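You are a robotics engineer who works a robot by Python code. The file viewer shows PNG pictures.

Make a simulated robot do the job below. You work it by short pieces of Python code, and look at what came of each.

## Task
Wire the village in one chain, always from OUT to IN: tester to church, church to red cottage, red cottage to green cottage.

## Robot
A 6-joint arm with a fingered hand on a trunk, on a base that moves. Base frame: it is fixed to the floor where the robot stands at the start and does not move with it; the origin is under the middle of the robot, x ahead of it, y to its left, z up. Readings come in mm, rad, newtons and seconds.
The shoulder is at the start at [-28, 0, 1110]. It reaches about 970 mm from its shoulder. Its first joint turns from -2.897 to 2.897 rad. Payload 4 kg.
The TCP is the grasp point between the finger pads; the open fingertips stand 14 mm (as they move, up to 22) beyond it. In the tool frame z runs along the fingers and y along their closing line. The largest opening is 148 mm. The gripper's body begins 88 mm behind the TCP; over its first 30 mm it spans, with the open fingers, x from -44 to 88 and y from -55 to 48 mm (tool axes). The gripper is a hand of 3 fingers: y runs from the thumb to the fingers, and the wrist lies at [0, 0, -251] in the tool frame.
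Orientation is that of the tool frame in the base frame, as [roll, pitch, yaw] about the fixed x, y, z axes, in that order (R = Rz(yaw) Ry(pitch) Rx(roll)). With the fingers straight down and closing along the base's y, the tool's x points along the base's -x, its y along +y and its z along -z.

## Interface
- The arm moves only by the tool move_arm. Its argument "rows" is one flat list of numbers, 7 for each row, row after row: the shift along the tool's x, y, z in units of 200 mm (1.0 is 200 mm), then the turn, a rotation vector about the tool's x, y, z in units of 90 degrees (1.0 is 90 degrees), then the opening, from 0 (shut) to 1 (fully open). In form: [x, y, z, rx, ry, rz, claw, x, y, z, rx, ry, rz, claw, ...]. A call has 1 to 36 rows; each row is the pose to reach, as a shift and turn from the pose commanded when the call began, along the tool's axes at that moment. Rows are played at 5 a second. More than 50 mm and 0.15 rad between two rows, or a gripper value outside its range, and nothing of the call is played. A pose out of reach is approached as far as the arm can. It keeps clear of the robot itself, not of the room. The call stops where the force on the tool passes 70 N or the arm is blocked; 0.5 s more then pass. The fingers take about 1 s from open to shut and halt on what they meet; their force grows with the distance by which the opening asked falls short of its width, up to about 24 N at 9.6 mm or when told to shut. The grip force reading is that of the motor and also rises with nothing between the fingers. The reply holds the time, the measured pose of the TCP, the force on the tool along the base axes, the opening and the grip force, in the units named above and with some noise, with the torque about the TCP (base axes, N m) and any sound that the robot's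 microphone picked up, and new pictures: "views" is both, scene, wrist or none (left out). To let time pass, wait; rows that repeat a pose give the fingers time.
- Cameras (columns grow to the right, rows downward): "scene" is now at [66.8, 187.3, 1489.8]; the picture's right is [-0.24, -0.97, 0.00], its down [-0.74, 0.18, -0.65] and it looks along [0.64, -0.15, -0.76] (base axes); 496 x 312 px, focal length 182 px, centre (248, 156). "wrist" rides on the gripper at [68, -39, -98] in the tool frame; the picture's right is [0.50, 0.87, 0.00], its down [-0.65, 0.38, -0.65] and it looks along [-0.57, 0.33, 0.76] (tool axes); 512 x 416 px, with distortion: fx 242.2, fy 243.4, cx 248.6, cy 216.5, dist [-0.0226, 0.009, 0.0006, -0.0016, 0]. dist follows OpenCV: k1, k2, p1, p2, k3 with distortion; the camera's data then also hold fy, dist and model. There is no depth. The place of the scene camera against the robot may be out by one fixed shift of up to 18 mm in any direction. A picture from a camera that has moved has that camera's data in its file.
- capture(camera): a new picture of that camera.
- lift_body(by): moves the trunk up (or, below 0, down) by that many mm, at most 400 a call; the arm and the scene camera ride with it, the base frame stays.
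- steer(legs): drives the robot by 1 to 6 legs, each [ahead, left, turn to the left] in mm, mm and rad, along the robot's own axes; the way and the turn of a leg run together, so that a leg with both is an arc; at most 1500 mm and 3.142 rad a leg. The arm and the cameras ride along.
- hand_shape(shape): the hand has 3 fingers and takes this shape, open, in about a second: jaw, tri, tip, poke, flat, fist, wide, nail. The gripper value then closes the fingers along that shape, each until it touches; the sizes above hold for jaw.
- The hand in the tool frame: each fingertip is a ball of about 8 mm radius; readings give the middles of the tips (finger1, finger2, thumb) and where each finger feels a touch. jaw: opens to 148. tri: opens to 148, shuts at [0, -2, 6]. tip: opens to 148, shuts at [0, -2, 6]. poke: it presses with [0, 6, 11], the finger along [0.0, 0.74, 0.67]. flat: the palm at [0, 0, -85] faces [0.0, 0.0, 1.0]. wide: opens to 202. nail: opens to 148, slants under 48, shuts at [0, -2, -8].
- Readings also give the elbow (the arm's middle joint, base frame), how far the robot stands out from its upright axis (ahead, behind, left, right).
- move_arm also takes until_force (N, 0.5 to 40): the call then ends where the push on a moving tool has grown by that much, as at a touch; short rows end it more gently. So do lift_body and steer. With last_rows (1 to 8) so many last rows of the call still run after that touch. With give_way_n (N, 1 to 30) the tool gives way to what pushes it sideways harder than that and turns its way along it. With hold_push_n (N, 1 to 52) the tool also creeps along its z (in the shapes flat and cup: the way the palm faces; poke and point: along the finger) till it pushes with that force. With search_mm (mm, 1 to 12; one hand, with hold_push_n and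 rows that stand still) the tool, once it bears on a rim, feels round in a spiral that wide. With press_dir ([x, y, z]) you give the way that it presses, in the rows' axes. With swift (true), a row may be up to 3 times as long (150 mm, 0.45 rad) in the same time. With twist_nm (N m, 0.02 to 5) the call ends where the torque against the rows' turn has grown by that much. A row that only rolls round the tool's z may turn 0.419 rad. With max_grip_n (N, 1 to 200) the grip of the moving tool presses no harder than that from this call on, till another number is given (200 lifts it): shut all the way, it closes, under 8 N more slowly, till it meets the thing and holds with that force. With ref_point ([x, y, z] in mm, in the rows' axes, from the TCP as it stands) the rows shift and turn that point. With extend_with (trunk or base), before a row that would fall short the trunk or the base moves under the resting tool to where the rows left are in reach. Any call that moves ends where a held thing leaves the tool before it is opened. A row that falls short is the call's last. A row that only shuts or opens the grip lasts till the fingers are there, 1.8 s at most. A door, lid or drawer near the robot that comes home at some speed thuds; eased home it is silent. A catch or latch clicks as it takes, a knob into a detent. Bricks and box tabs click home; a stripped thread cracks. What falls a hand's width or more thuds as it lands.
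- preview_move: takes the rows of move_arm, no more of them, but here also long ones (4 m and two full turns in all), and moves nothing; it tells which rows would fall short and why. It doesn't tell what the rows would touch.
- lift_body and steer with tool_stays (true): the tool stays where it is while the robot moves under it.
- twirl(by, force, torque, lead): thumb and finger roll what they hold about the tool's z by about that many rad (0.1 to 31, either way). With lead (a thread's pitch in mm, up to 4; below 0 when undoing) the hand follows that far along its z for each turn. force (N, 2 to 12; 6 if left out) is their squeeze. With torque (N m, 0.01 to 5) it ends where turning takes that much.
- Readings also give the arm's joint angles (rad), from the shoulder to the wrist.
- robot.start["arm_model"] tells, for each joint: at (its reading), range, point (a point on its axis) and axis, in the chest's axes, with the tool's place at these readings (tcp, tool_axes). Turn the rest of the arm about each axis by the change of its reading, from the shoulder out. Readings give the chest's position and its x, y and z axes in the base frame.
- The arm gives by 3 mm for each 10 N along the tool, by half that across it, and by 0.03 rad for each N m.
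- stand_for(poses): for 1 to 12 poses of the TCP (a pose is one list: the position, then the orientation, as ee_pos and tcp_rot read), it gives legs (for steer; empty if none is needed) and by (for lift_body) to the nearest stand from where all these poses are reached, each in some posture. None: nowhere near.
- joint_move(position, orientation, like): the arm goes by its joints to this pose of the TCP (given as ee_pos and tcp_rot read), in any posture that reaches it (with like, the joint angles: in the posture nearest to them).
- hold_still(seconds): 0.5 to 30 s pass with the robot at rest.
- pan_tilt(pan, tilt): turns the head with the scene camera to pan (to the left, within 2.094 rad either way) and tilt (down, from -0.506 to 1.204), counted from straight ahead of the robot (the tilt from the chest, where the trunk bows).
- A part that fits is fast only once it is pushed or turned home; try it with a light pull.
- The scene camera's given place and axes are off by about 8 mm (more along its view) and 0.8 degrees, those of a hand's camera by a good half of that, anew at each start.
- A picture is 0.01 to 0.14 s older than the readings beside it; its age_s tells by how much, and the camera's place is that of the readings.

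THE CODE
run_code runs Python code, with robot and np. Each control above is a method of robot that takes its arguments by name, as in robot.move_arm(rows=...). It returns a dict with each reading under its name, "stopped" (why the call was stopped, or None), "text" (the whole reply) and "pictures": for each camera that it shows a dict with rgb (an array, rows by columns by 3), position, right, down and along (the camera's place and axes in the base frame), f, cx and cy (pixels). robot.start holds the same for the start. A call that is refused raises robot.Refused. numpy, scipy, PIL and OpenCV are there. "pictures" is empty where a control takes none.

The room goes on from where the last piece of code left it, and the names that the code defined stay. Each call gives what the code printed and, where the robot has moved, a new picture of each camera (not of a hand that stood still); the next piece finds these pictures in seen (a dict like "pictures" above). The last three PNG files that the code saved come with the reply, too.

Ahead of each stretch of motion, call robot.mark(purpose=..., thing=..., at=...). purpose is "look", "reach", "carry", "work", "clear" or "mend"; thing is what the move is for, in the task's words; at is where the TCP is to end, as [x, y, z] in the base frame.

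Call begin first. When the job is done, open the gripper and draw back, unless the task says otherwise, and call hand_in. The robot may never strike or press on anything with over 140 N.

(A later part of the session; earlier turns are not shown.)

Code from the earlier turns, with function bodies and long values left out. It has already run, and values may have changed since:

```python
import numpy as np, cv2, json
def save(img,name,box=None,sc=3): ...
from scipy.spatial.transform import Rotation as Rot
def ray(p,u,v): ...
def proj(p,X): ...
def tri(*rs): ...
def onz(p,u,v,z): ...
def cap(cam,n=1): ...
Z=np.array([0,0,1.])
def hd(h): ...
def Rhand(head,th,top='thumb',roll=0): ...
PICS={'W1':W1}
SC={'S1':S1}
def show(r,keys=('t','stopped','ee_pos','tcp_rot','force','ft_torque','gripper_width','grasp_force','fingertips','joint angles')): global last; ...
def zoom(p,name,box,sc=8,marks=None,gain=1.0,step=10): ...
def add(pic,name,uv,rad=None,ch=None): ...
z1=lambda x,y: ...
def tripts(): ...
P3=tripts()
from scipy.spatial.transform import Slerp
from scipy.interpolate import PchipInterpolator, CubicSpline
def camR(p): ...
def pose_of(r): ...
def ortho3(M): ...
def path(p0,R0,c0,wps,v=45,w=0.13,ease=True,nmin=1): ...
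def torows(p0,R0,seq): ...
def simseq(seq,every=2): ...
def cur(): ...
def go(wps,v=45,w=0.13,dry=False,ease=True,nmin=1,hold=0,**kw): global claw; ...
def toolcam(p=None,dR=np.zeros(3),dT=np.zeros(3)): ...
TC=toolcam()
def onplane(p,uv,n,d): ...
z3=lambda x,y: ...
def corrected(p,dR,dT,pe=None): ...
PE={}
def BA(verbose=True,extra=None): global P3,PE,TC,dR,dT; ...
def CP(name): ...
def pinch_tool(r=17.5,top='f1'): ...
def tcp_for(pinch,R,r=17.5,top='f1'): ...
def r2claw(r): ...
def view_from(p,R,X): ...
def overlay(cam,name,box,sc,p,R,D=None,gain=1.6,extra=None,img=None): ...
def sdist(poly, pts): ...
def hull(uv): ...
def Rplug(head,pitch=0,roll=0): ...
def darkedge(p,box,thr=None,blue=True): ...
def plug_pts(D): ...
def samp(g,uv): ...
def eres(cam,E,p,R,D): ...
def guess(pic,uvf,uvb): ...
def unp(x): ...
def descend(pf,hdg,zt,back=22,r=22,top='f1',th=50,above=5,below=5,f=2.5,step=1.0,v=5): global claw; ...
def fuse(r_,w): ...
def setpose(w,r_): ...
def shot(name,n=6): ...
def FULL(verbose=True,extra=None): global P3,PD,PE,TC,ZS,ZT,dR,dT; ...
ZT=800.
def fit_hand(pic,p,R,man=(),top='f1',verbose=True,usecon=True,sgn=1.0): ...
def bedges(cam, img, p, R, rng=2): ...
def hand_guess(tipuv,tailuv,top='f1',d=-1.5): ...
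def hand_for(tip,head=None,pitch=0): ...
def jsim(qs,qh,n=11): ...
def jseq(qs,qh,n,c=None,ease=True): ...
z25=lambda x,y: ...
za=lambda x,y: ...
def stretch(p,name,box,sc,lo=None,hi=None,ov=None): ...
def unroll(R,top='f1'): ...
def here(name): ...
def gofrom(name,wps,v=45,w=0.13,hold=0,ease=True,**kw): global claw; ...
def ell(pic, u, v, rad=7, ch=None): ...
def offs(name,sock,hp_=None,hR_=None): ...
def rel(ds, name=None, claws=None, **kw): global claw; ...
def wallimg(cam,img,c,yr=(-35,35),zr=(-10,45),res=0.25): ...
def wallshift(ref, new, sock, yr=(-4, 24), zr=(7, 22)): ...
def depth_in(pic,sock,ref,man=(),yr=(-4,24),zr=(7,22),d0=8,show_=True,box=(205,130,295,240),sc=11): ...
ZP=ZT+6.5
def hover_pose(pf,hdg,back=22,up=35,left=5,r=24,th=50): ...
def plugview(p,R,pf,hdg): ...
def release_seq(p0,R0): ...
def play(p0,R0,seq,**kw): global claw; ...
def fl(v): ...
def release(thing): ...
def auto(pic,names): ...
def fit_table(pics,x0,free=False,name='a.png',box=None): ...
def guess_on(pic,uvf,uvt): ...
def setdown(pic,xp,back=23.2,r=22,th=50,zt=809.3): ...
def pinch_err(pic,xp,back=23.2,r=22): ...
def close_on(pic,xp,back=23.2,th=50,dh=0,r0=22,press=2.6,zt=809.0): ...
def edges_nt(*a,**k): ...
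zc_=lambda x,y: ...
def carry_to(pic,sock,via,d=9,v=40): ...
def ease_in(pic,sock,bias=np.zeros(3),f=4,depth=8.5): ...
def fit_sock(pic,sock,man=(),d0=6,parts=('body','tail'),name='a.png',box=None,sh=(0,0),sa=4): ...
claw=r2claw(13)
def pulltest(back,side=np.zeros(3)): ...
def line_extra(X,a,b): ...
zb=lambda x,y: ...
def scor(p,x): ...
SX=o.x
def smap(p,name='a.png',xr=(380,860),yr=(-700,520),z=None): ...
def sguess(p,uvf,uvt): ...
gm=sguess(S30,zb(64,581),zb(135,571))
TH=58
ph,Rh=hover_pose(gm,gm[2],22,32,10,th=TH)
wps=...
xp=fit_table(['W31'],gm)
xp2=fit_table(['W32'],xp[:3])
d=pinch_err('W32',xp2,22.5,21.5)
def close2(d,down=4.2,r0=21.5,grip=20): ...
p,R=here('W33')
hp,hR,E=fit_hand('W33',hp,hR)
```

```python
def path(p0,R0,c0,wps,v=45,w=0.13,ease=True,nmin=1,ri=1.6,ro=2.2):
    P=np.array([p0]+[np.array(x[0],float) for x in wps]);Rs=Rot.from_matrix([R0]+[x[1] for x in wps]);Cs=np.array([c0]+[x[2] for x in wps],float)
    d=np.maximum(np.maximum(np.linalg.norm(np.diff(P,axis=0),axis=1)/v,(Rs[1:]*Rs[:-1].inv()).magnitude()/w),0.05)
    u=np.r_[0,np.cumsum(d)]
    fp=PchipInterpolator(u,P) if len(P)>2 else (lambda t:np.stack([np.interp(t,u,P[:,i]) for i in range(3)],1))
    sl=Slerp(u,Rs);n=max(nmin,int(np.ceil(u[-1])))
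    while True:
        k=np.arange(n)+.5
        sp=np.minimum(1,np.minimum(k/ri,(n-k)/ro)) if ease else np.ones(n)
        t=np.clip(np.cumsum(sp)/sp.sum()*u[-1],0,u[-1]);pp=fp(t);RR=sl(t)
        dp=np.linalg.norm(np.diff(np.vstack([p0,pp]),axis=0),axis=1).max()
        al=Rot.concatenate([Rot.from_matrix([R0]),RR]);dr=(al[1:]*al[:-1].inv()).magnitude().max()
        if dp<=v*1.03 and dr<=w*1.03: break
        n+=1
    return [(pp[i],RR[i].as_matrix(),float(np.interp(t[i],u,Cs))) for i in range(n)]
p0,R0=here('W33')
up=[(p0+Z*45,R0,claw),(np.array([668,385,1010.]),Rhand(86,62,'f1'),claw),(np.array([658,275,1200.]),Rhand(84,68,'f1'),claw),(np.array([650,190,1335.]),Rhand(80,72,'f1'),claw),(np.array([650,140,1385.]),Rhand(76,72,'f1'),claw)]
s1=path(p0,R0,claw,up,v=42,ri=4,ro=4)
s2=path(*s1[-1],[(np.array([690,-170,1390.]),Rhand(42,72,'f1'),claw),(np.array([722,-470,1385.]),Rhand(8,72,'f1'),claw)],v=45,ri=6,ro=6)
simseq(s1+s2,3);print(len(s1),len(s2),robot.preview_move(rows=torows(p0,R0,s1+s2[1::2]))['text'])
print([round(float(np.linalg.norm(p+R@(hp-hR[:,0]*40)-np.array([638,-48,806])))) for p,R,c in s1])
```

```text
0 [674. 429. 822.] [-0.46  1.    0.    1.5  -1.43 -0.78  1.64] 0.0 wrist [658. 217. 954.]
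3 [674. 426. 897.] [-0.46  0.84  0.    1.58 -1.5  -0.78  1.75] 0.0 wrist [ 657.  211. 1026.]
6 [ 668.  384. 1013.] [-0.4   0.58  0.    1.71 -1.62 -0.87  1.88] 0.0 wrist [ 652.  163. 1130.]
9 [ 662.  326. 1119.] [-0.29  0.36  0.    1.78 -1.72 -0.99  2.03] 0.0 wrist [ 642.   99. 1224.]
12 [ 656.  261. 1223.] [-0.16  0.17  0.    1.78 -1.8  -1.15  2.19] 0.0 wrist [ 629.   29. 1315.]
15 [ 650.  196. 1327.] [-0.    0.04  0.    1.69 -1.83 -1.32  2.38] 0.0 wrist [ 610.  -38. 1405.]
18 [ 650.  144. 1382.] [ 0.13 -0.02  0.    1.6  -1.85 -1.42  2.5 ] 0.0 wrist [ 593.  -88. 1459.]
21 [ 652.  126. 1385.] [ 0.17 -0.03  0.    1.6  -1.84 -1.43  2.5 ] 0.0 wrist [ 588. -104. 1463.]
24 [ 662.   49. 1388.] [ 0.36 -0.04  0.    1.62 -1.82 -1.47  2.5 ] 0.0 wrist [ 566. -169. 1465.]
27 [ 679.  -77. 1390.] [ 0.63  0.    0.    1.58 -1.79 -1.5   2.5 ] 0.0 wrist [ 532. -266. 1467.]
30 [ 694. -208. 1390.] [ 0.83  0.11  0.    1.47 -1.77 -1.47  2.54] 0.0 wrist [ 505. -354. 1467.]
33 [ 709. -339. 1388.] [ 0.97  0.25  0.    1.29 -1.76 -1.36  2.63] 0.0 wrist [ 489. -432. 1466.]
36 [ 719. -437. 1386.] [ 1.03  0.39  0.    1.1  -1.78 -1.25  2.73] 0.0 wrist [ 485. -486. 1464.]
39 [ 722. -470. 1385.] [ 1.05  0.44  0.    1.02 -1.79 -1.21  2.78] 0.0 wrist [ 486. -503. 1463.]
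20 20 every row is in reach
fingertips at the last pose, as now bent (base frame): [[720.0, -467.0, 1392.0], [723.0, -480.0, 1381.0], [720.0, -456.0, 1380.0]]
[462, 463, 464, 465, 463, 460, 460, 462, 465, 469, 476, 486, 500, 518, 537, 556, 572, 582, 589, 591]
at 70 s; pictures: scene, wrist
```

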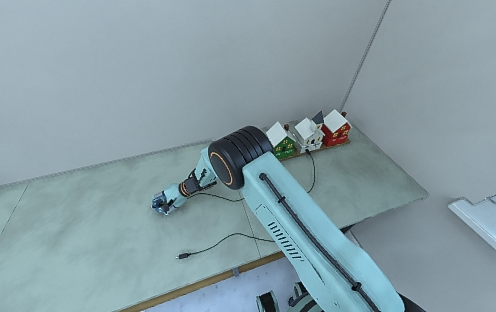

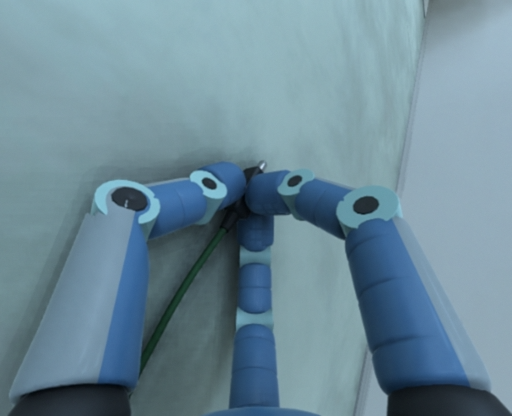

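```python
robot.mark(purpose='carry',thing='middle cable by its left plug, to the church OUT',at=[755,-338,852])
play(p0,R0,s1);shot('W34');SC['S34']=cap('scene',6)
zoom(SC['S34'],'a.png',(180,40,360,240),5.5);
hp,hR,E=fit_hand('W34',hp,hR);overlay(TC,'b.png',(205,145,295,240),9,hp,hR,img=PICS['W34'],extra=[uv for _,uv in E],gain=2);
```

```text
t: 74.9
ee_pos: [649.1, 142.4, 1385.9]
tcp_rot: [2.143, -0.967, 2.407]
force: [-0.2, 0.3, -0.5]
ft_torque: [-0.05, 0.01, 0.01]
gripper_width: 15.2
grasp_force: 13.6
shape: jaw
fingertips: [[2.3, 0.8, 0.7], [-10.7, 7.0, 4.2], [0.2, -12.9, 5.1]]
touch: [[-3.3, -0.8, 5.1], [-9.4, 3.4, 4.3], [-2.5, -8.9, 4.6]]
joint angles: [0.136, -0.03, 0.0, 1.604, -1.847, -1.421, 2.508]
elbow: [244.4, -42.8, 1478.8]
joints allow a turn about the tool's z of: [0.349, -5.411]
trunk travel left (down, up): [-261.0, 56.0]
robot x, y, heading: [194.7, -39.5, -0.0]
stands out: [500.0, 287.0, 350.0, 260.0]
chest position: [133.9, -40.4, 1114.0]
chest axes: [[0.9893, 0.0023, -0.1461], [-0.0024, 1.0, 0.0], [0.1461, 0.0004, 0.9893]]
head pan, tilt: [-0.237, 0.859]
front [-0.5  1.7 27.2] tip [ 3.1  3.8 35.1] lean 62.1 skew 0.3 roll -0.7 pinch in plug [-23.    1.4   4.9] sd [0.4 0.2 0.8] [1.1 1.  2.6] cost 3.8 44
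at 77 s; pictures: scene, wrist, a.png, b.png
```

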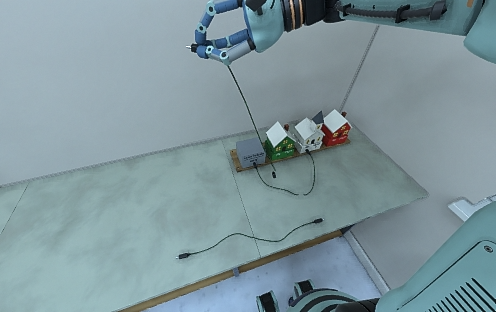

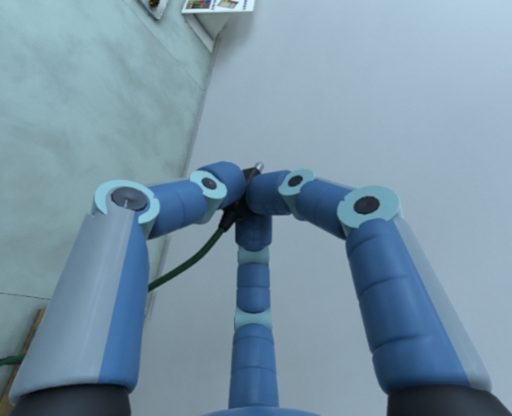

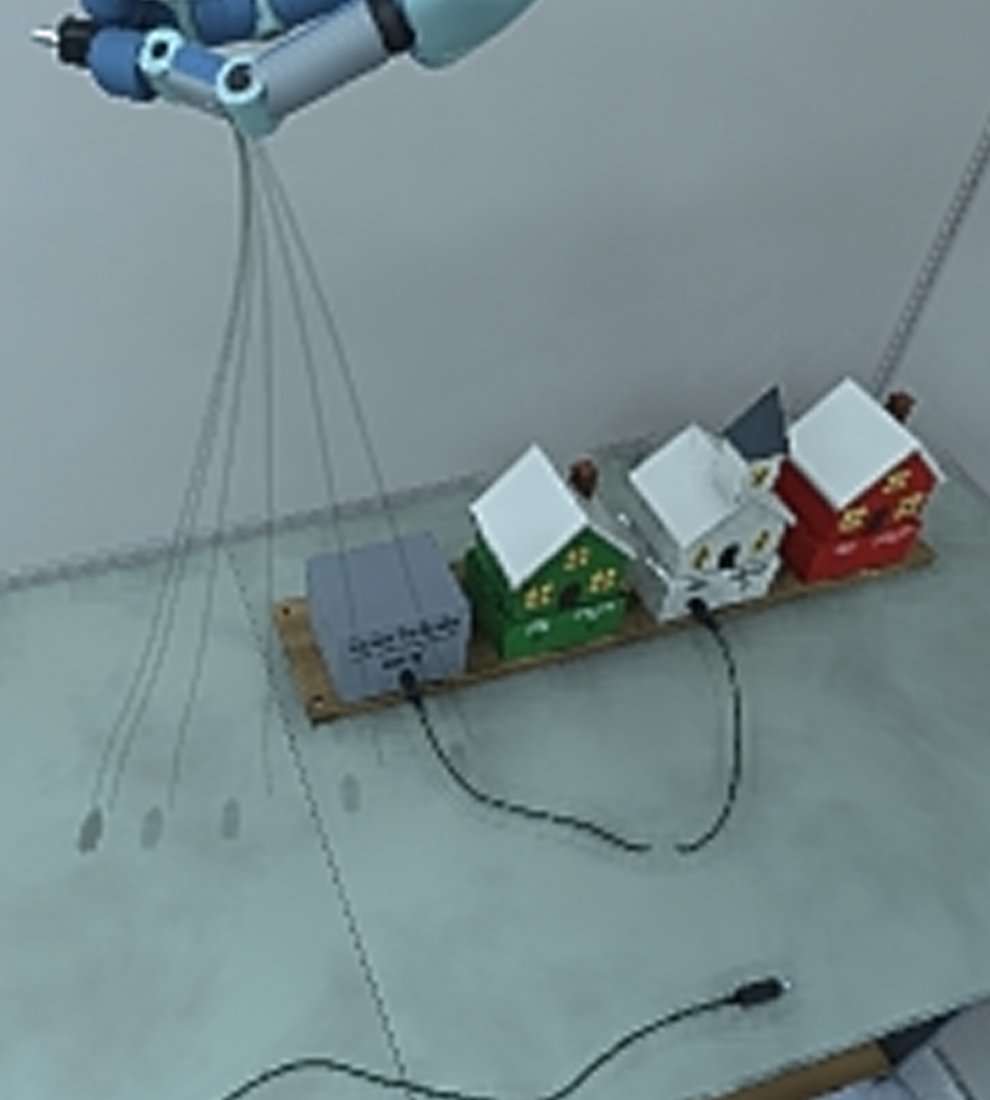

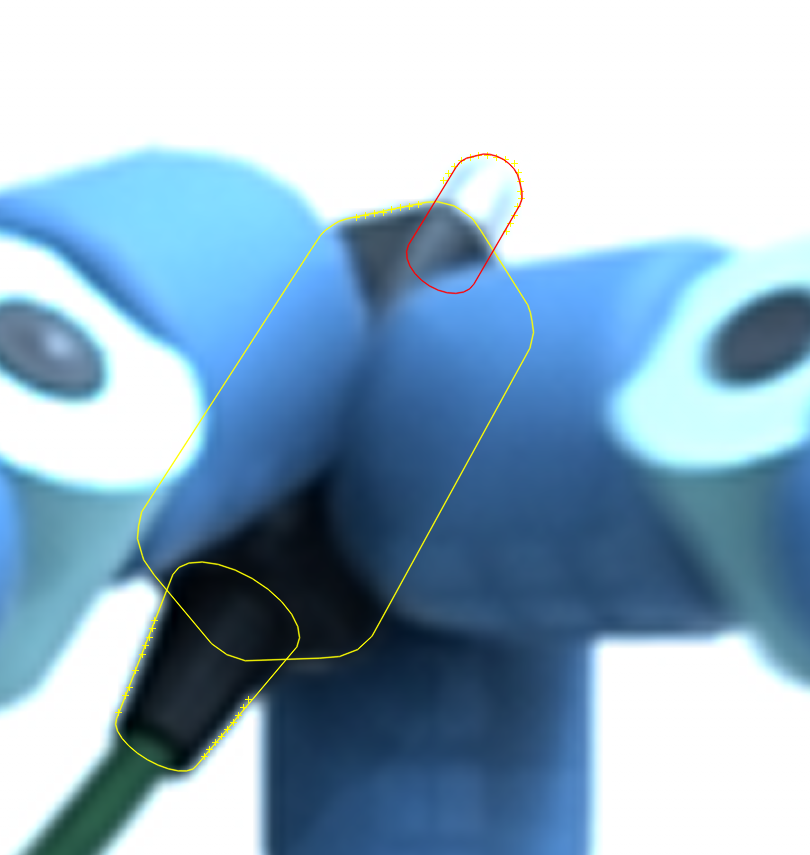

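```python
p0,R0=cur()
s2=path(p0,R0,claw,[(np.array([682,-160,1390.]),Rhand(42,72,'f1'),claw),(np.array([715,-455,1385.]),Rhand(8,72,'f1'),claw)],v=45,ri=6,ro=7)
play(p0,R0,s2)
fr=[robot.capture(camera='scene')['pictures']['scene'] for i in range(10)]
mn=dict(fr[0]);mn['rgbf']=np.min([f['rgb'] for f in fr],0).astype(float);zoom(mn,'a.png',(270,20,450,230),5.5);
```

```text
t: 84.7
ee_pos: [714.8, -455.0, 1388.1]
tcp_rot: [2.152, -0.968, 1.217]
force: [0.6, 0.2, -0.4]
ft_torque: [0.01, 0.0, 0.0]
gripper_width: 16.2
grasp_force: 14.5
shape: jaw
fingertips: [[1.9, 1.3, -1.4], [-10.7, 7.0, 4.2], [0.0, -12.2, 4.2]]
touch: [[-2.8, 1.5, 5.5], [-9.4, 2.7, 4.4], [-1.8, -8.1, 4.4]]
joint angles: [1.049, 0.389, 0.0, 1.1, -1.787, -1.204, 2.754]
elbow: [300.0, -192.6, 1427.4]
joints allow a turn about the tool's z of: [0.175, -5.76]
trunk travel left (down, up): [-261.0, 56.0]
robot x, y, heading: [194.7, -39.5, -0.0]
stands out: [538.0, 287.0, 350.0, 499.0]
chest position: [133.9, -40.5, 1114.1]
chest axes: [[0.9893, 0.0023, -0.1461], [-0.0023, 1.0, 0.0], [0.1461, 0.0003, 0.9893]]
head pan, tilt: [-0.237, 0.859]
at 86 s; pictures: scene, wrist, a.png
```

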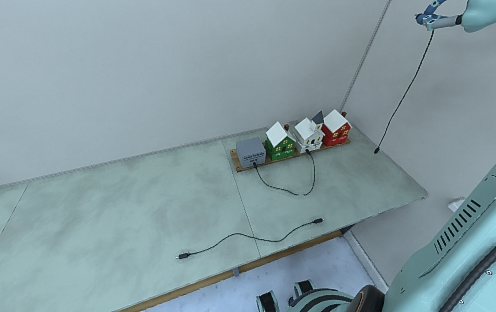

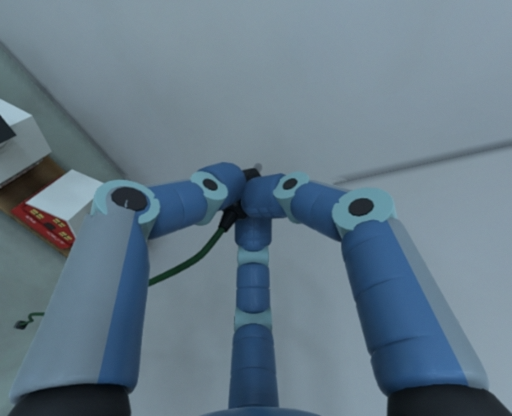

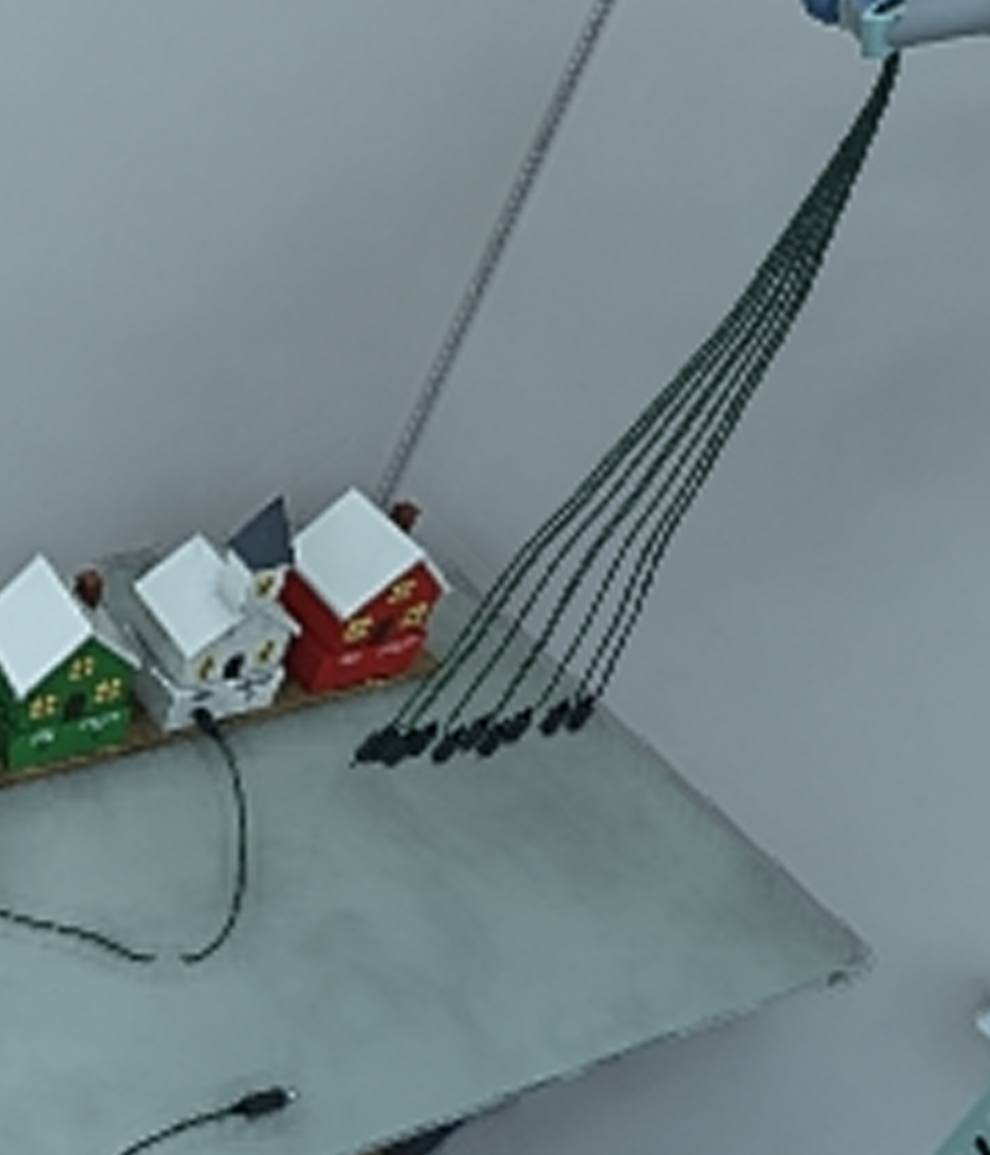

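```python
c=scor(fr[0],SX)
for uv in ((358,153.6),(338,156.5),(376,150)):
    print([onz(c,*uv,z).round().tolist() for z in (830,850,870,890)])
print('cord top',[onz(c,432.5,31,z).round().tolist() for z in (1330,1345,1360)])
print(tri(ray(scor(seen['scene'],SX),376.5,151),ray(corrected(seen['wrist'],dR,dT),20,325)))
p0,R0=cur()
lay=[(np.array([712,-455,1335.]),Rhand(8,72,'f1'),claw),(np.array([690,-445,1290.]),Rhand(6,72,'f1'),claw),(np.array([625,-410,1190.]),Rhand(3,70,'f1'),claw),(np.array([605,-380,1070.]),Rhand(2,66,'f1'),claw)]
simseq(path(p0,R0,claw,lay,v=30),2)
```

```text
[[702.0, -520.0, 830.0], [688.0, -500.0, 850.0], [674.0, -480.0, 870.0], [660.0, -460.0, 890.0]]
[[710.0, -414.0, 830.0], [696.0, -398.0, 850.0], [681.0, -381.0, 870.0], [667.0, -364.0, 890.0]]
[[701.0, -622.0, 830.0], [687.0, -599.0, 850.0], [673.0, -576.0, 870.0], [659.0, -552.0, 890.0]]
cord top [[743.0, -560.0, 1330.0], [697.0, -495.0, 1345.0], [652.0, -431.0, 1360.0]]
(array([ 659.207, -557.767,  882.868]), [1.1, 1.1])
0 [ 715. -455. 1379.] [ 1.05  0.38  0.    1.13 -1.78 -1.2   2.72] 0.0 wrist [ 479. -489. 1457.]
2 [ 709. -454. 1324.] [ 1.04  0.37  0.    1.32 -1.7  -1.15  2.54] 0.0 wrist [ 473. -485. 1401.]
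4 [ 680. -440. 1274.] [ 1.06  0.3   0.    1.58 -1.62 -1.12  2.35] 0.0 wrist [ 443. -463. 1353.]
6 [ 645. -423. 1228.] [ 1.08  0.24  0.    1.79 -1.56 -1.11  2.19] 0.0 wrist [ 409. -440. 1311.]
8 [ 622. -407. 1180.] [ 1.09  0.23  0.    1.95 -1.5  -1.1   2.03] 0.0 wrist [ 387. -419. 1267.]
10 [ 610. -393. 1126.] [ 1.08  0.27  0.    2.06 -1.43 -1.08  1.87] 0.0 wrist [ 378. -403. 1221.]
12 [ 605. -381. 1077.] [ 1.05  0.32  0.    2.14 -1.36 -1.06  1.74] 0.0 wrist [ 376. -390. 1178.]
13 [ 605. -380. 1070.] [ 1.05  0.33  0.    2.14 -1.35 -1.06  1.72] 0.0 wrist [ 376. -388. 1172.]
at 86 s; pictures: none, as the robot has not moved
```

```python
p0,R0=cur()
seq=path(p0,R0,claw,[(np.array([745,-472,1345.]),R0,claw)],v=14,ro=0.5,ri=3)
seq+=[(np.array([745-0.5*i,-472,1345.-4.5*i]),R0,claw) for i in range(1,7)]
simseq(seq,4);play(p0,R0,seq)
fr=[robot.capture(camera='scene')['pictures']['scene'] for i in range(6)]
mn=dict(fr[0]);mn['rgbf']=np.min([f['rgb'] for f in fr],0).astype(float);zoom(mn,'a.png',(290,60,430,200),7);
```

```text
0 [ 716. -456. 1387.] [ 1.05  0.39  0.    1.1  -1.79 -1.2   2.75] 0.0 wrist [ 480. -489. 1465.]
4 [ 738. -468. 1355.] [ 1.02  0.46  0.    1.08 -1.77 -1.16  2.71] 0.0 wrist [ 502. -502. 1433.]
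8 [ 744. -472. 1332.] [ 1.01  0.48  0.    1.11 -1.75 -1.14  2.66] 0.0 wrist [ 507. -506. 1410.]
11 [ 742. -472. 1318.] [ 1.01  0.47  0.    1.16 -1.73 -1.14  2.61] 0.0 wrist [ 506. -506. 1396.]
t: 92.6
ee_pos: [740.5, -472.3, 1317.6]
tcp_rot: [2.152, -0.968, 1.217]
force: [-0.5, 0.3, 0.5]
ft_torque: [0.02, 0.04, 0.01]
gripper_width: 16.7
grasp_force: 14.0
shape: jaw
fingertips: [[1.9, 1.3, -1.4], [-10.7, 7.0, 4.2], [0.0, -12.2, 4.2]]
touch: [[-3.3, -2.0, 2.1], [-8.2, 2.7, 2.6], [-1.3, -8.0, 4.0]]
joint angles: [1.007, 0.473, 0.0, 1.159, -1.731, -1.136, 2.609]
elbow: [318.5, -216.0, 1404.6]
joints allow a turn about the tool's z of: [0.349, -5.585]
trunk travel left (down, up): [-261.0, 56.0]
robot x, y, heading: [194.7, -39.5, -0.0]
stands out: [564.0, 287.0, 350.0, 512.0]
chest position: [133.9, -40.4, 1114.0]
chest axes: [[0.9893, 0.0023, -0.146], [-0.0024, 1.0, -0.0001], [0.146, 0.0004, 0.9893]]
head pan, tilt: [-0.237, 0.859]
at 93 s; pictures: scene, wrist, a.png
```

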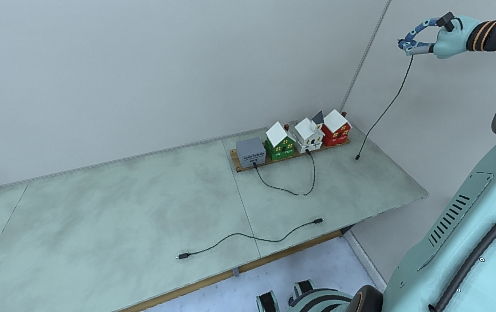

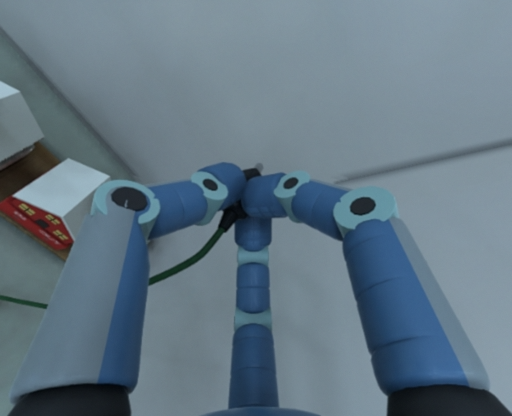

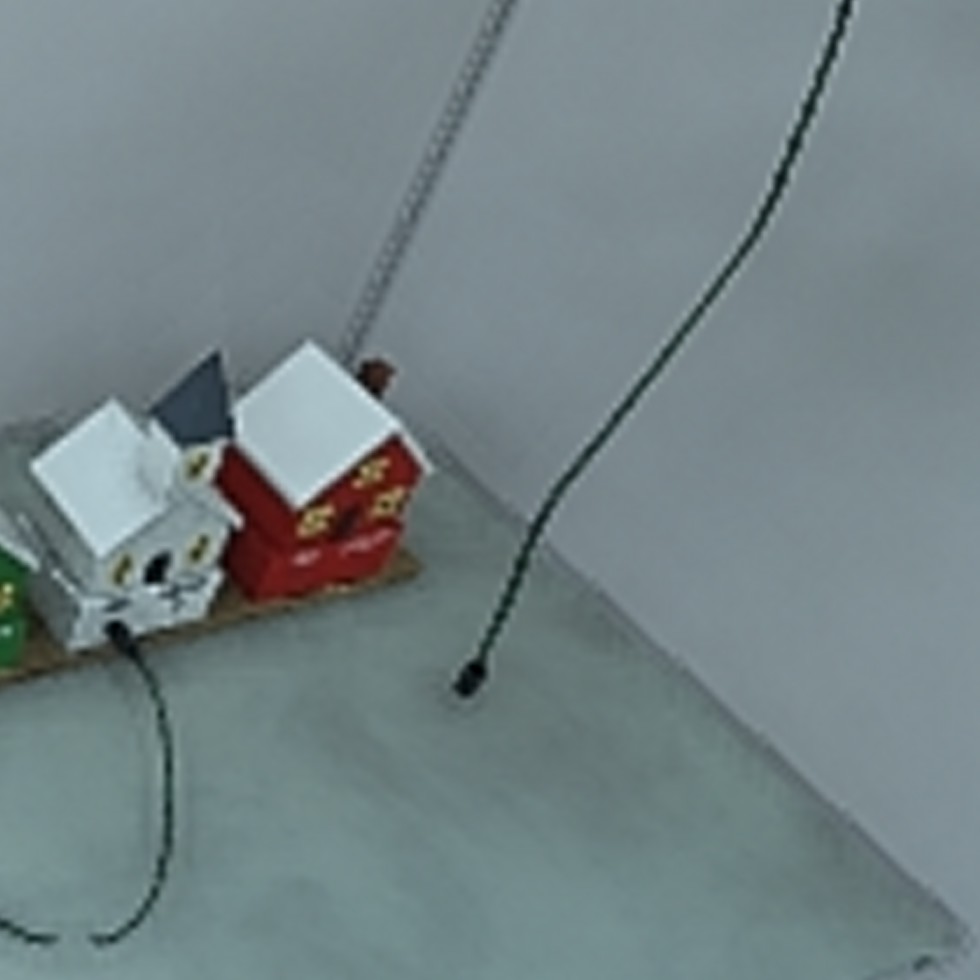

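```python
c=scor(fr[0],SX);print(onz(c,355.5,159.6,ZT+2),onz(c,356.9,157.2,ZT+24))
p0,R0=cur()
lay=[(np.array([670,-468,1322.]),Rhand(7,72,'f1'),claw),(np.array([590,-455,1298.]),Rhand(5,70,'f1'),claw),(np.array([555,-435,1225.]),Rhand(3,68,'f1'),claw),(np.array([575,-400,1110.]),Rhand(2,65,'f1'),claw)]
seq=path(p0,R0,claw,lay,v=30,ri=3);simseq(seq,3);print(robot.preview_move(rows=torows(p0,R0,seq))['text'][:60])
play(p0,R0,seq);shot('W35',3);SC['S35']=cap('scene',3);zoom(SC['S35'],'a.png',(280,90,440,230),7);
```

```text
[ 689.79  -511.049  801.297] [ 687.357 -506.356  823.297]
0 [ 736. -472. 1318.] [ 1.01  0.46  0.    1.17 -1.73 -1.14  2.6 ] 0.0 wrist [ 500. -506. 1396.]
3 [ 673. -468. 1322.] [ 1.11  0.35  0.    1.37 -1.7  -1.21  2.51] 0.0 wrist [ 437. -498. 1400.]
6 [ 595. -456. 1301.] [ 1.24  0.22  0.    1.61 -1.7  -1.28  2.38] 0.0 wrist [ 360. -478. 1386.]
9 [ 556. -438. 1235.] [ 1.28  0.18  0.    1.86 -1.68 -1.25  2.18] 0.0 wrist [ 323. -451. 1328.]
12 [ 559. -416. 1160.] [ 1.22  0.21  0.    2.03 -1.6  -1.16  1.99] 0.0 wrist [ 329. -425. 1261.]
15 [ 575. -400. 1110.] [ 1.15  0.26  0.    2.1  -1.5  -1.09  1.86] 0.0 wrist [ 348. -408. 1216.]
every row is in reach
fingertips at the last pose, as now be
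t: 96.5
ee_pos: [576.4, -400.5, 1110.0]
tcp_rot: [2.315, -0.898, 0.981]
force: [0.0, 0.8, 0.0]
ft_torque: [0.01, -0.02, 0.0]
gripper_width: 16.0
grasp_force: 13.7
shape: jaw
fingertips: [[2.1, 1.1, -0.8], [-10.7, 7.0, 4.2], [0.0, -12.2, 4.2]]
touch: [[-3.1, 0.0, 3.9], [-8.9, 3.2, 4.3], [-1.7, -8.8, 3.9]]
joint angles: [1.147, 0.265, 0.0, 2.096, -1.501, -1.091, 1.857]
elbow: [272.2, -162.2, 1450.7]
joints allow a turn about the tool's z of: [1.047, -4.712]
trunk travel left (down, up): [-261.0, 56.0]
robot x, y, heading: [194.7, -39.5, -0.0]
stands out: [398.0, 287.0, 350.0, 427.0]
chest position: [133.8, -40.5, 1114.0]
chest axes: [[0.9893, 0.0023, -0.146], [-0.0024, 1.0, 0.0], [0.146, 0.0003, 0.9893]]
head pan, tilt: [-0.237, 0.859]
at 96 s; pictures: scene, wrist, a.png
```

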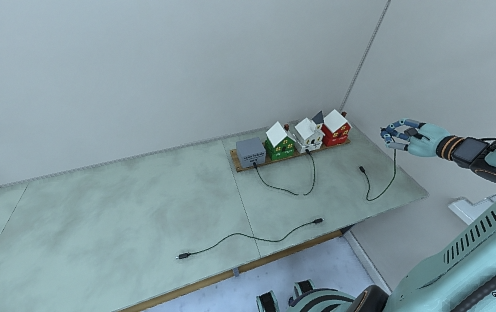

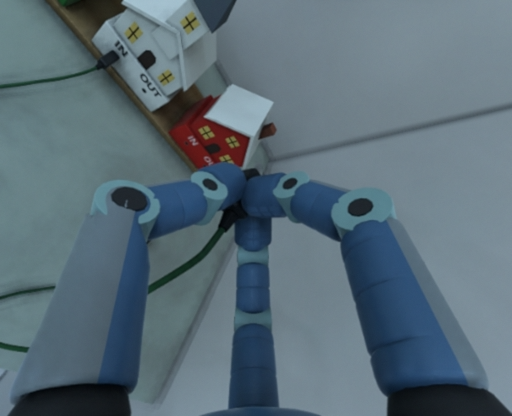

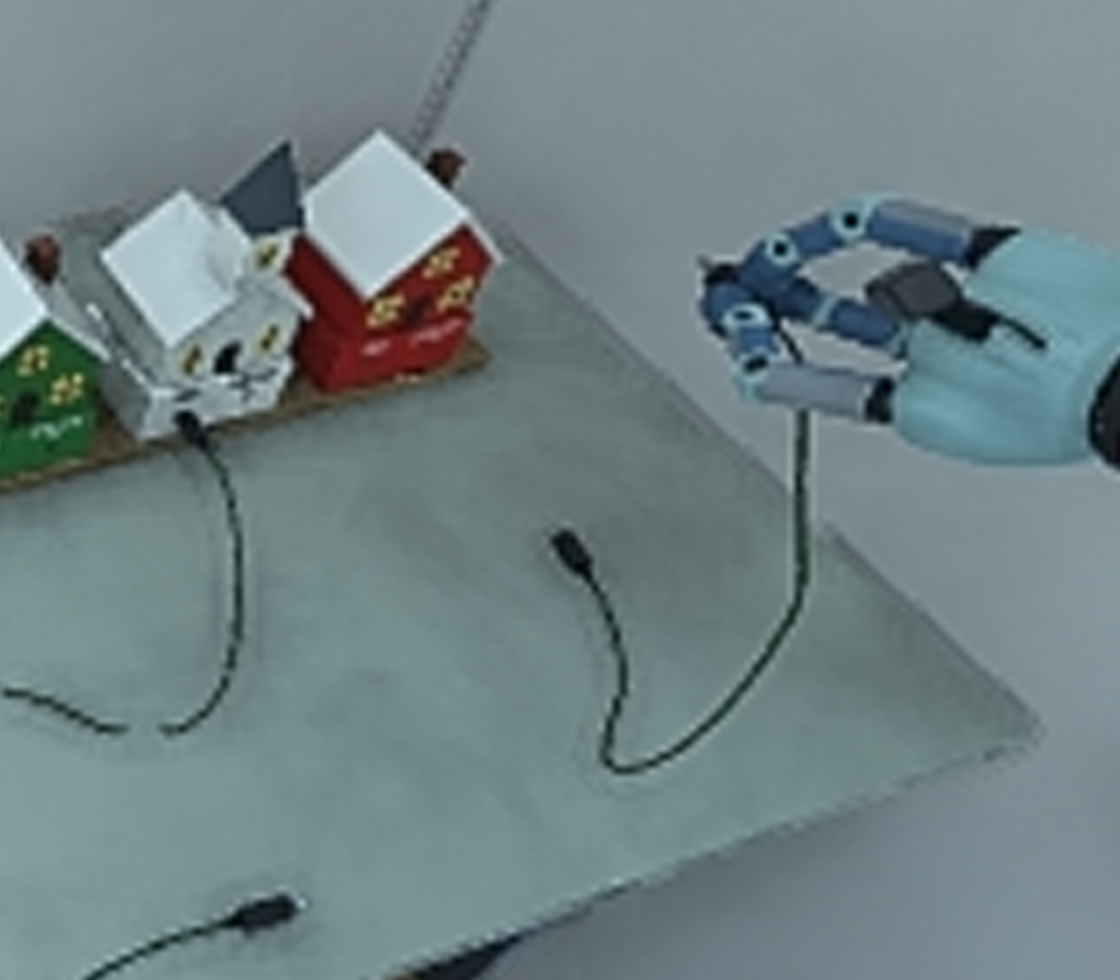

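```python
hp,hR,E=fit_hand('W35',hp,hR);overlay(TC,'b.png',(205,145,295,240),9,hp,hR,img=PICS['W35'],extra=[uv for _,uv in E],gain=2);hR=unroll(hR)
HS=3.56;aS=hd(HS);aL=np.cross(Z,aS)
pv,Rv=hand_for([680,-362,960],head=3,pitch=2)
carry_to('W35','chOUT',[(pv,Rv,claw)],d=10,v=34)
shot('W36');overlay(TC,'a.png',(205,130,295,240),11,hp,hR,img=PICS['W36'],extra=proj(CP('W36'),P3['chOUT']),gain=1.9);offs('W36','chOUT')
```

```text
front [ 2.3  2.3 23.3] tip [ 5.8  4.8 31.1] lean 61.3 skew 3.3 roll 4.5 pinch in plug [-21.1  -0.7   1.3] sd [0.4 0.3 0.9] [1.  1.9 2.8] cost 17.7 45
t: 99.4
ee_pos: [752.3, -338.8, 840.9]
tcp_rot: [2.407, -0.867, 0.986]
force: [0.8, 0.2, 0.2]
ft_torque: [0.01, -0.02, -0.04]
gripper_width: 15.6
grasp_force: 13.7
shape: jaw
fingertips: [[2.2, 1.3, -1.1], [-10.7, 7.0, 4.2], [0.0, -12.2, 4.2]]
touch: [[-3.1, -1.1, 2.0], [-9.2, 3.1, 4.0], [-3.0, -7.5, 4.3]]
joint angles: [0.702, 0.904, 0.0, 1.777, -1.009, -0.927, 1.447]
elbow: [435.1, -246.0, 1272.4]
joints allow a turn about the tool's z of: [1.571, -4.363]
trunk travel left (down, up): [-261.0, 56.0]
robot x, y, heading: [194.7, -39.5, -0.0]
stands out: [575.0, 287.0, 350.0, 382.0]
chest position: [133.9, -40.5, 1114.1]
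chest axes: [[0.9893, 0.0023, -0.1461], [-0.0024, 1.0, 0.0001], [0.1461, 0.0003, 0.9893]]
head pan, tilt: [-0.237, 0.859]
tip [ 782.6 -337.7  833.6] to socket: ahead 9.7 left 1.0 up 3.8 axis head 3.2 pitch -0.1
at 99 s; pictures: scene, wrist, b.png, a.png
```

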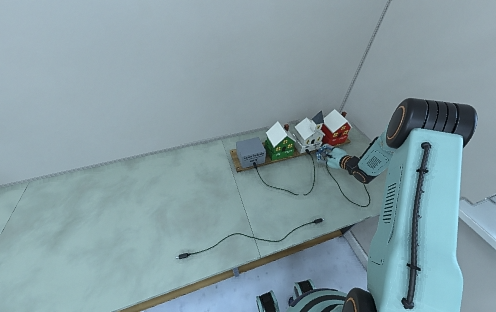

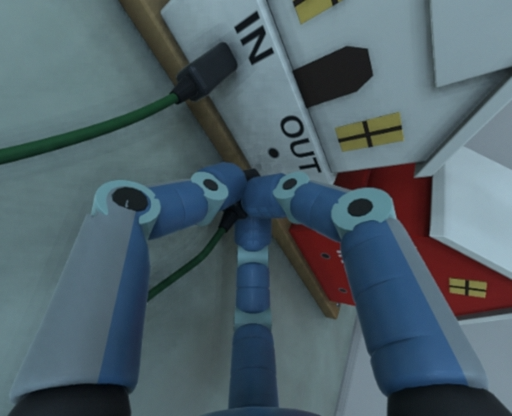

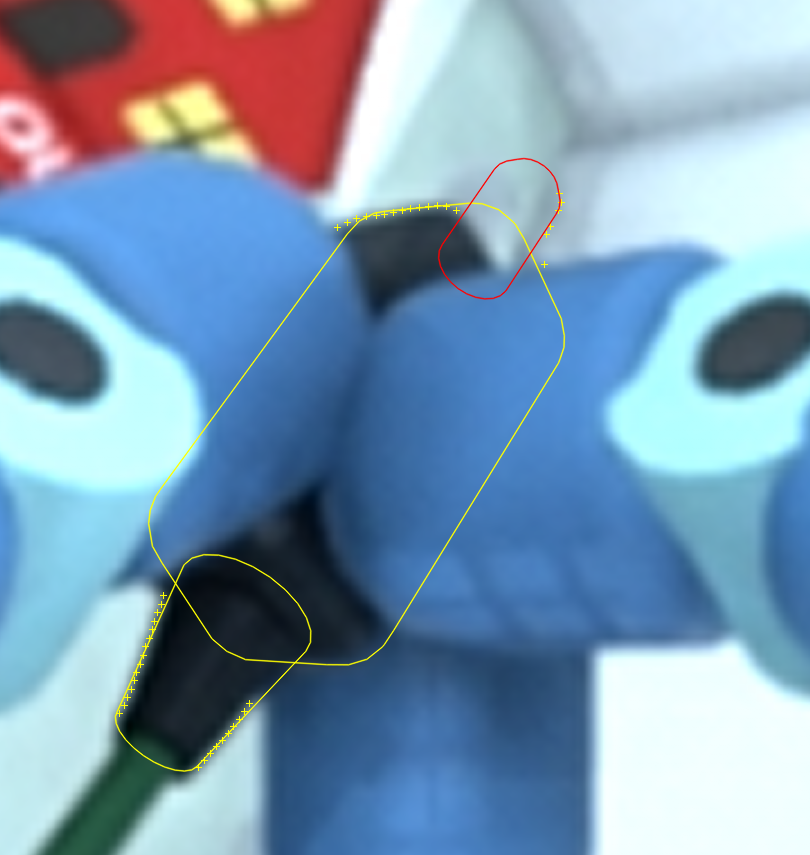

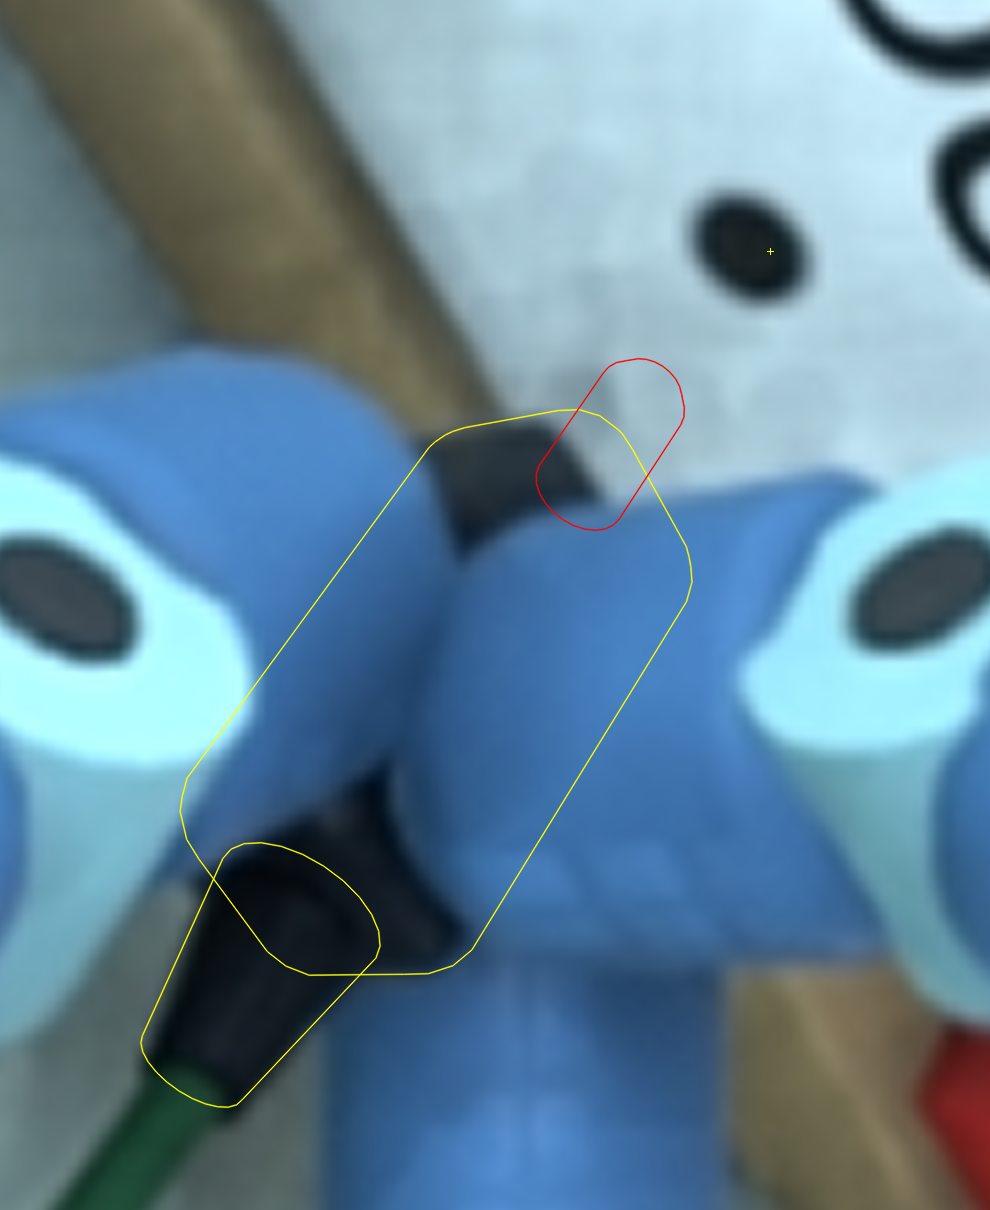

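```python
auto('W36',[('chOUT',9,None)]);FULL(verbose=False,extra=line_extra);print(PE['W36'])
im,q=stretch(PICS['W36'],'b.png',(240,145,280,185),25,np.array([45,55,65]),np.array([105,130,140]))
zoom(PICS['W36'],'c.png',(210,195,255,240),20,gain=4);
```

```text
W36 chOUT [-1.9 -0.2]
dR [-0.0067, 0.0022, -0.0018] [0.0014, 0.0011, 0.0013] dT [-5.99  0.94  2.65] [0.46 0.33 0.69] cost 23.6 ZT 799.3 {'L': 29.98, 'W': 12.94, 'H': 12.86, 'rc': 3.41, 'Lb': 8.86, 'rb': 2.47, 'Ls': 9.72, 'rs0': 4.13, 'rs1': 2.57}
farL [801.4 379.1  83.2]
farR [ 736.5 -157.9  -96.6]
nearR [ 453.9 -190.3  -90.7]
chIN [ 788.7 -282.3  837.3] [0.6 0.5 0.7]
chOUT [ 792.1 -336.   837.3] [0.7 0.5 0.7]
grIN [ 779.2 -127.5  837.3] [0.6 0.4 0.6]
grOUT [ 782.5 -181.5  837.3] [0.6 0.5 0.7]
redIN [ 798.3 -436.8  837.3] [0.7 0.8 0.7]
redOUT [ 801.6 -490.5  837.4] [0.8 1.  0.7]
tester [771.6  -4.9 837.5] [0.6 0.4 0.7]
[ 0.223 -0.318  0.61  -0.    -0.    -0.   ]
at 99 s; pictures: b.png, c.png
```

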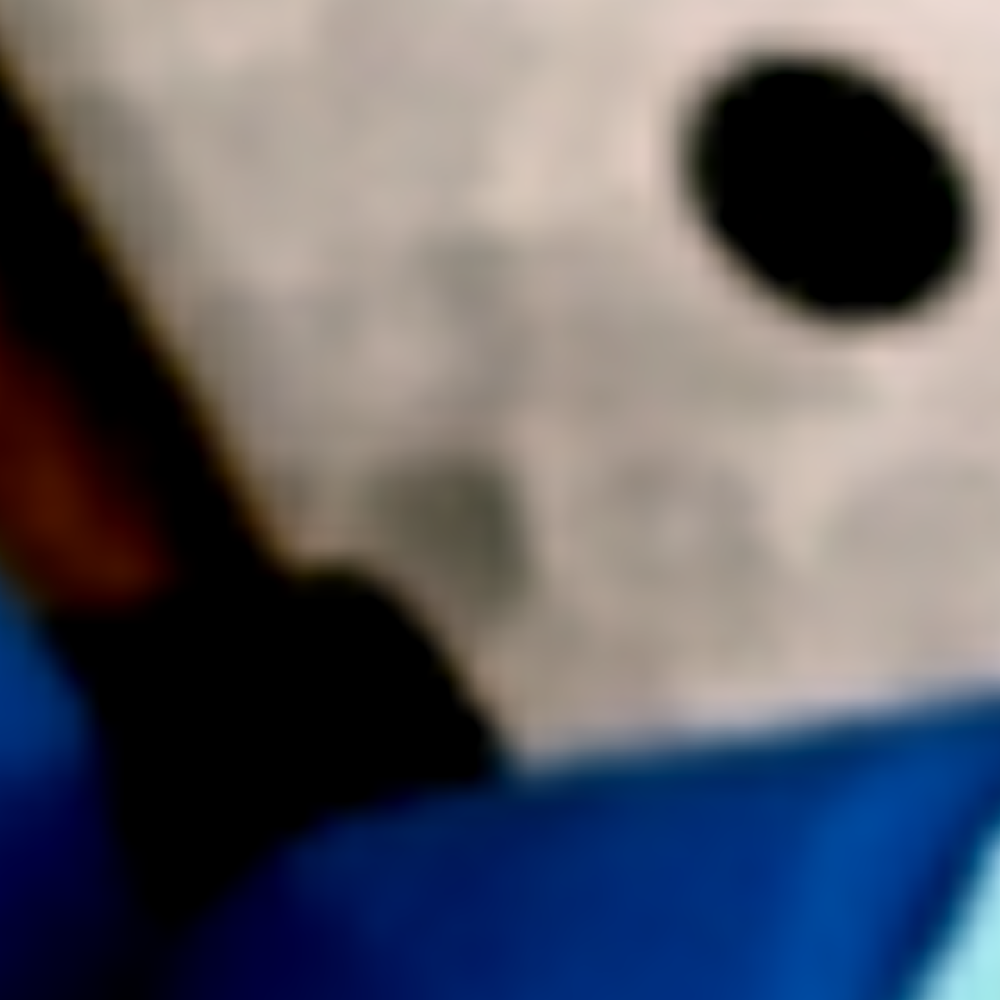

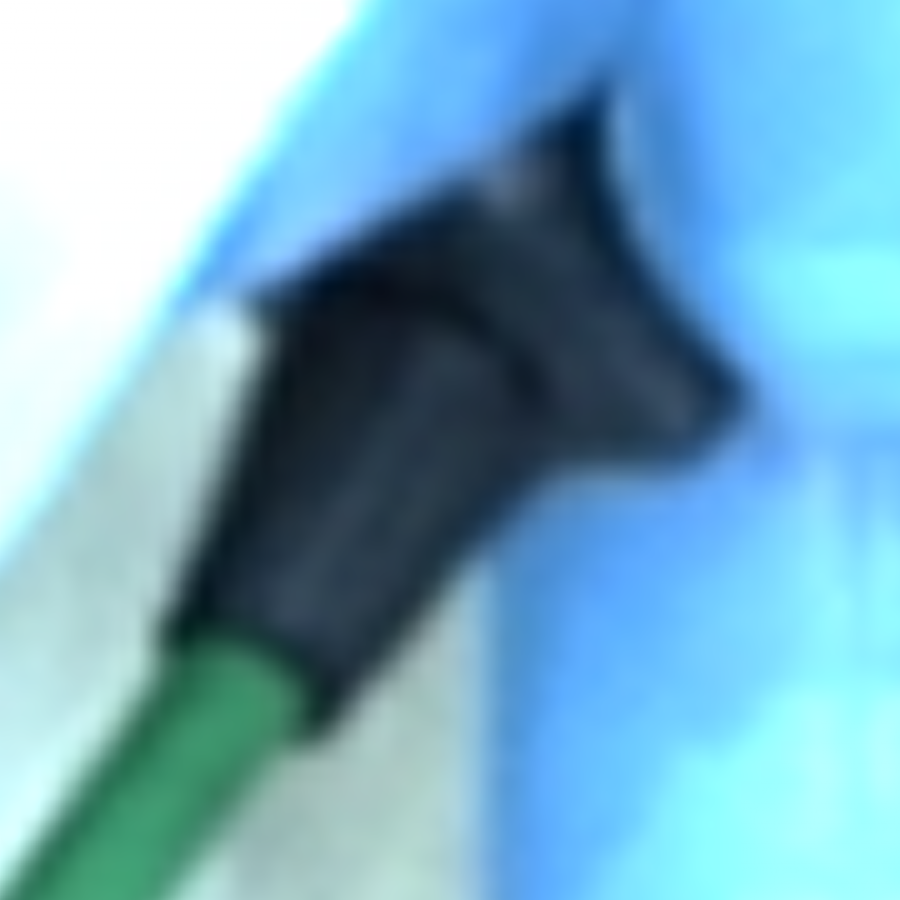

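```python
B=lambda x,y:np.array([240+x/25,145+y/25]);Tz=lambda x,y:np.array([210+x/20,195+y/20])
m=[('barrel',B(*q)) for q in [(365,470),(430,445),(495,455),(530,520),(530,590)]]+[('body',B(*q)) for q in [(120,605),(330,562),(400,590),(455,665),(505,760)]]
m+=[('tail',Tz(*q)) for q in [(155,645),(318,748),(215,490),(265,360),(400,640),(480,540)]]+[('body',Tz(*q)) for q in [(245,305),(600,470),(680,468),(730,440)]]
hp,hR=hand_guess(B(470,520),Tz(238,690),d=0.5)
be=bedges;bedges=lambda *a,**k:[]
for uc in (False,True):
    h2,R2,E=fit_hand('W36',hp,hR,m,usecon=uc);offs('W36','chOUT',h2,R2)
bedges=be
overlay(TC,'a.png',(205,130,295,240),11,h2,R2,img=PICS['W36'],extra=[uv for _,uv in E],gain=2);
```

```text
front [-1.2  1.5 27.1] tip [ 2.3  3.5 35. ] lean 63.1 skew -0.0 roll 1.6 pinch in plug [-23.    1.6   5.3] sd [0.4 0.3 0.8] [1.1 1.3 2.4] cost 11.1 53
tip [ 784.6 -338.4  829.1] to socket: ahead 7.6 left 2.0 up 8.2 axis head 6.5 pitch -1.8
front [-0.9  1.3 26.6] tip [ 2.5  3.4 34.6] lean 63.6 skew 0.3 roll 1.2 pinch in plug [-22.7   1.2   4.8] sd [0.3 0.2 0.7] [0.9 1.2 2.1] cost 11.8 52
tip [ 784.2 -338.3  829.4] to socket: ahead 8.0 left 1.8 up 7.9 axis head 6.1 pitch -2.3
at 99 s; pictures: a.png
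```

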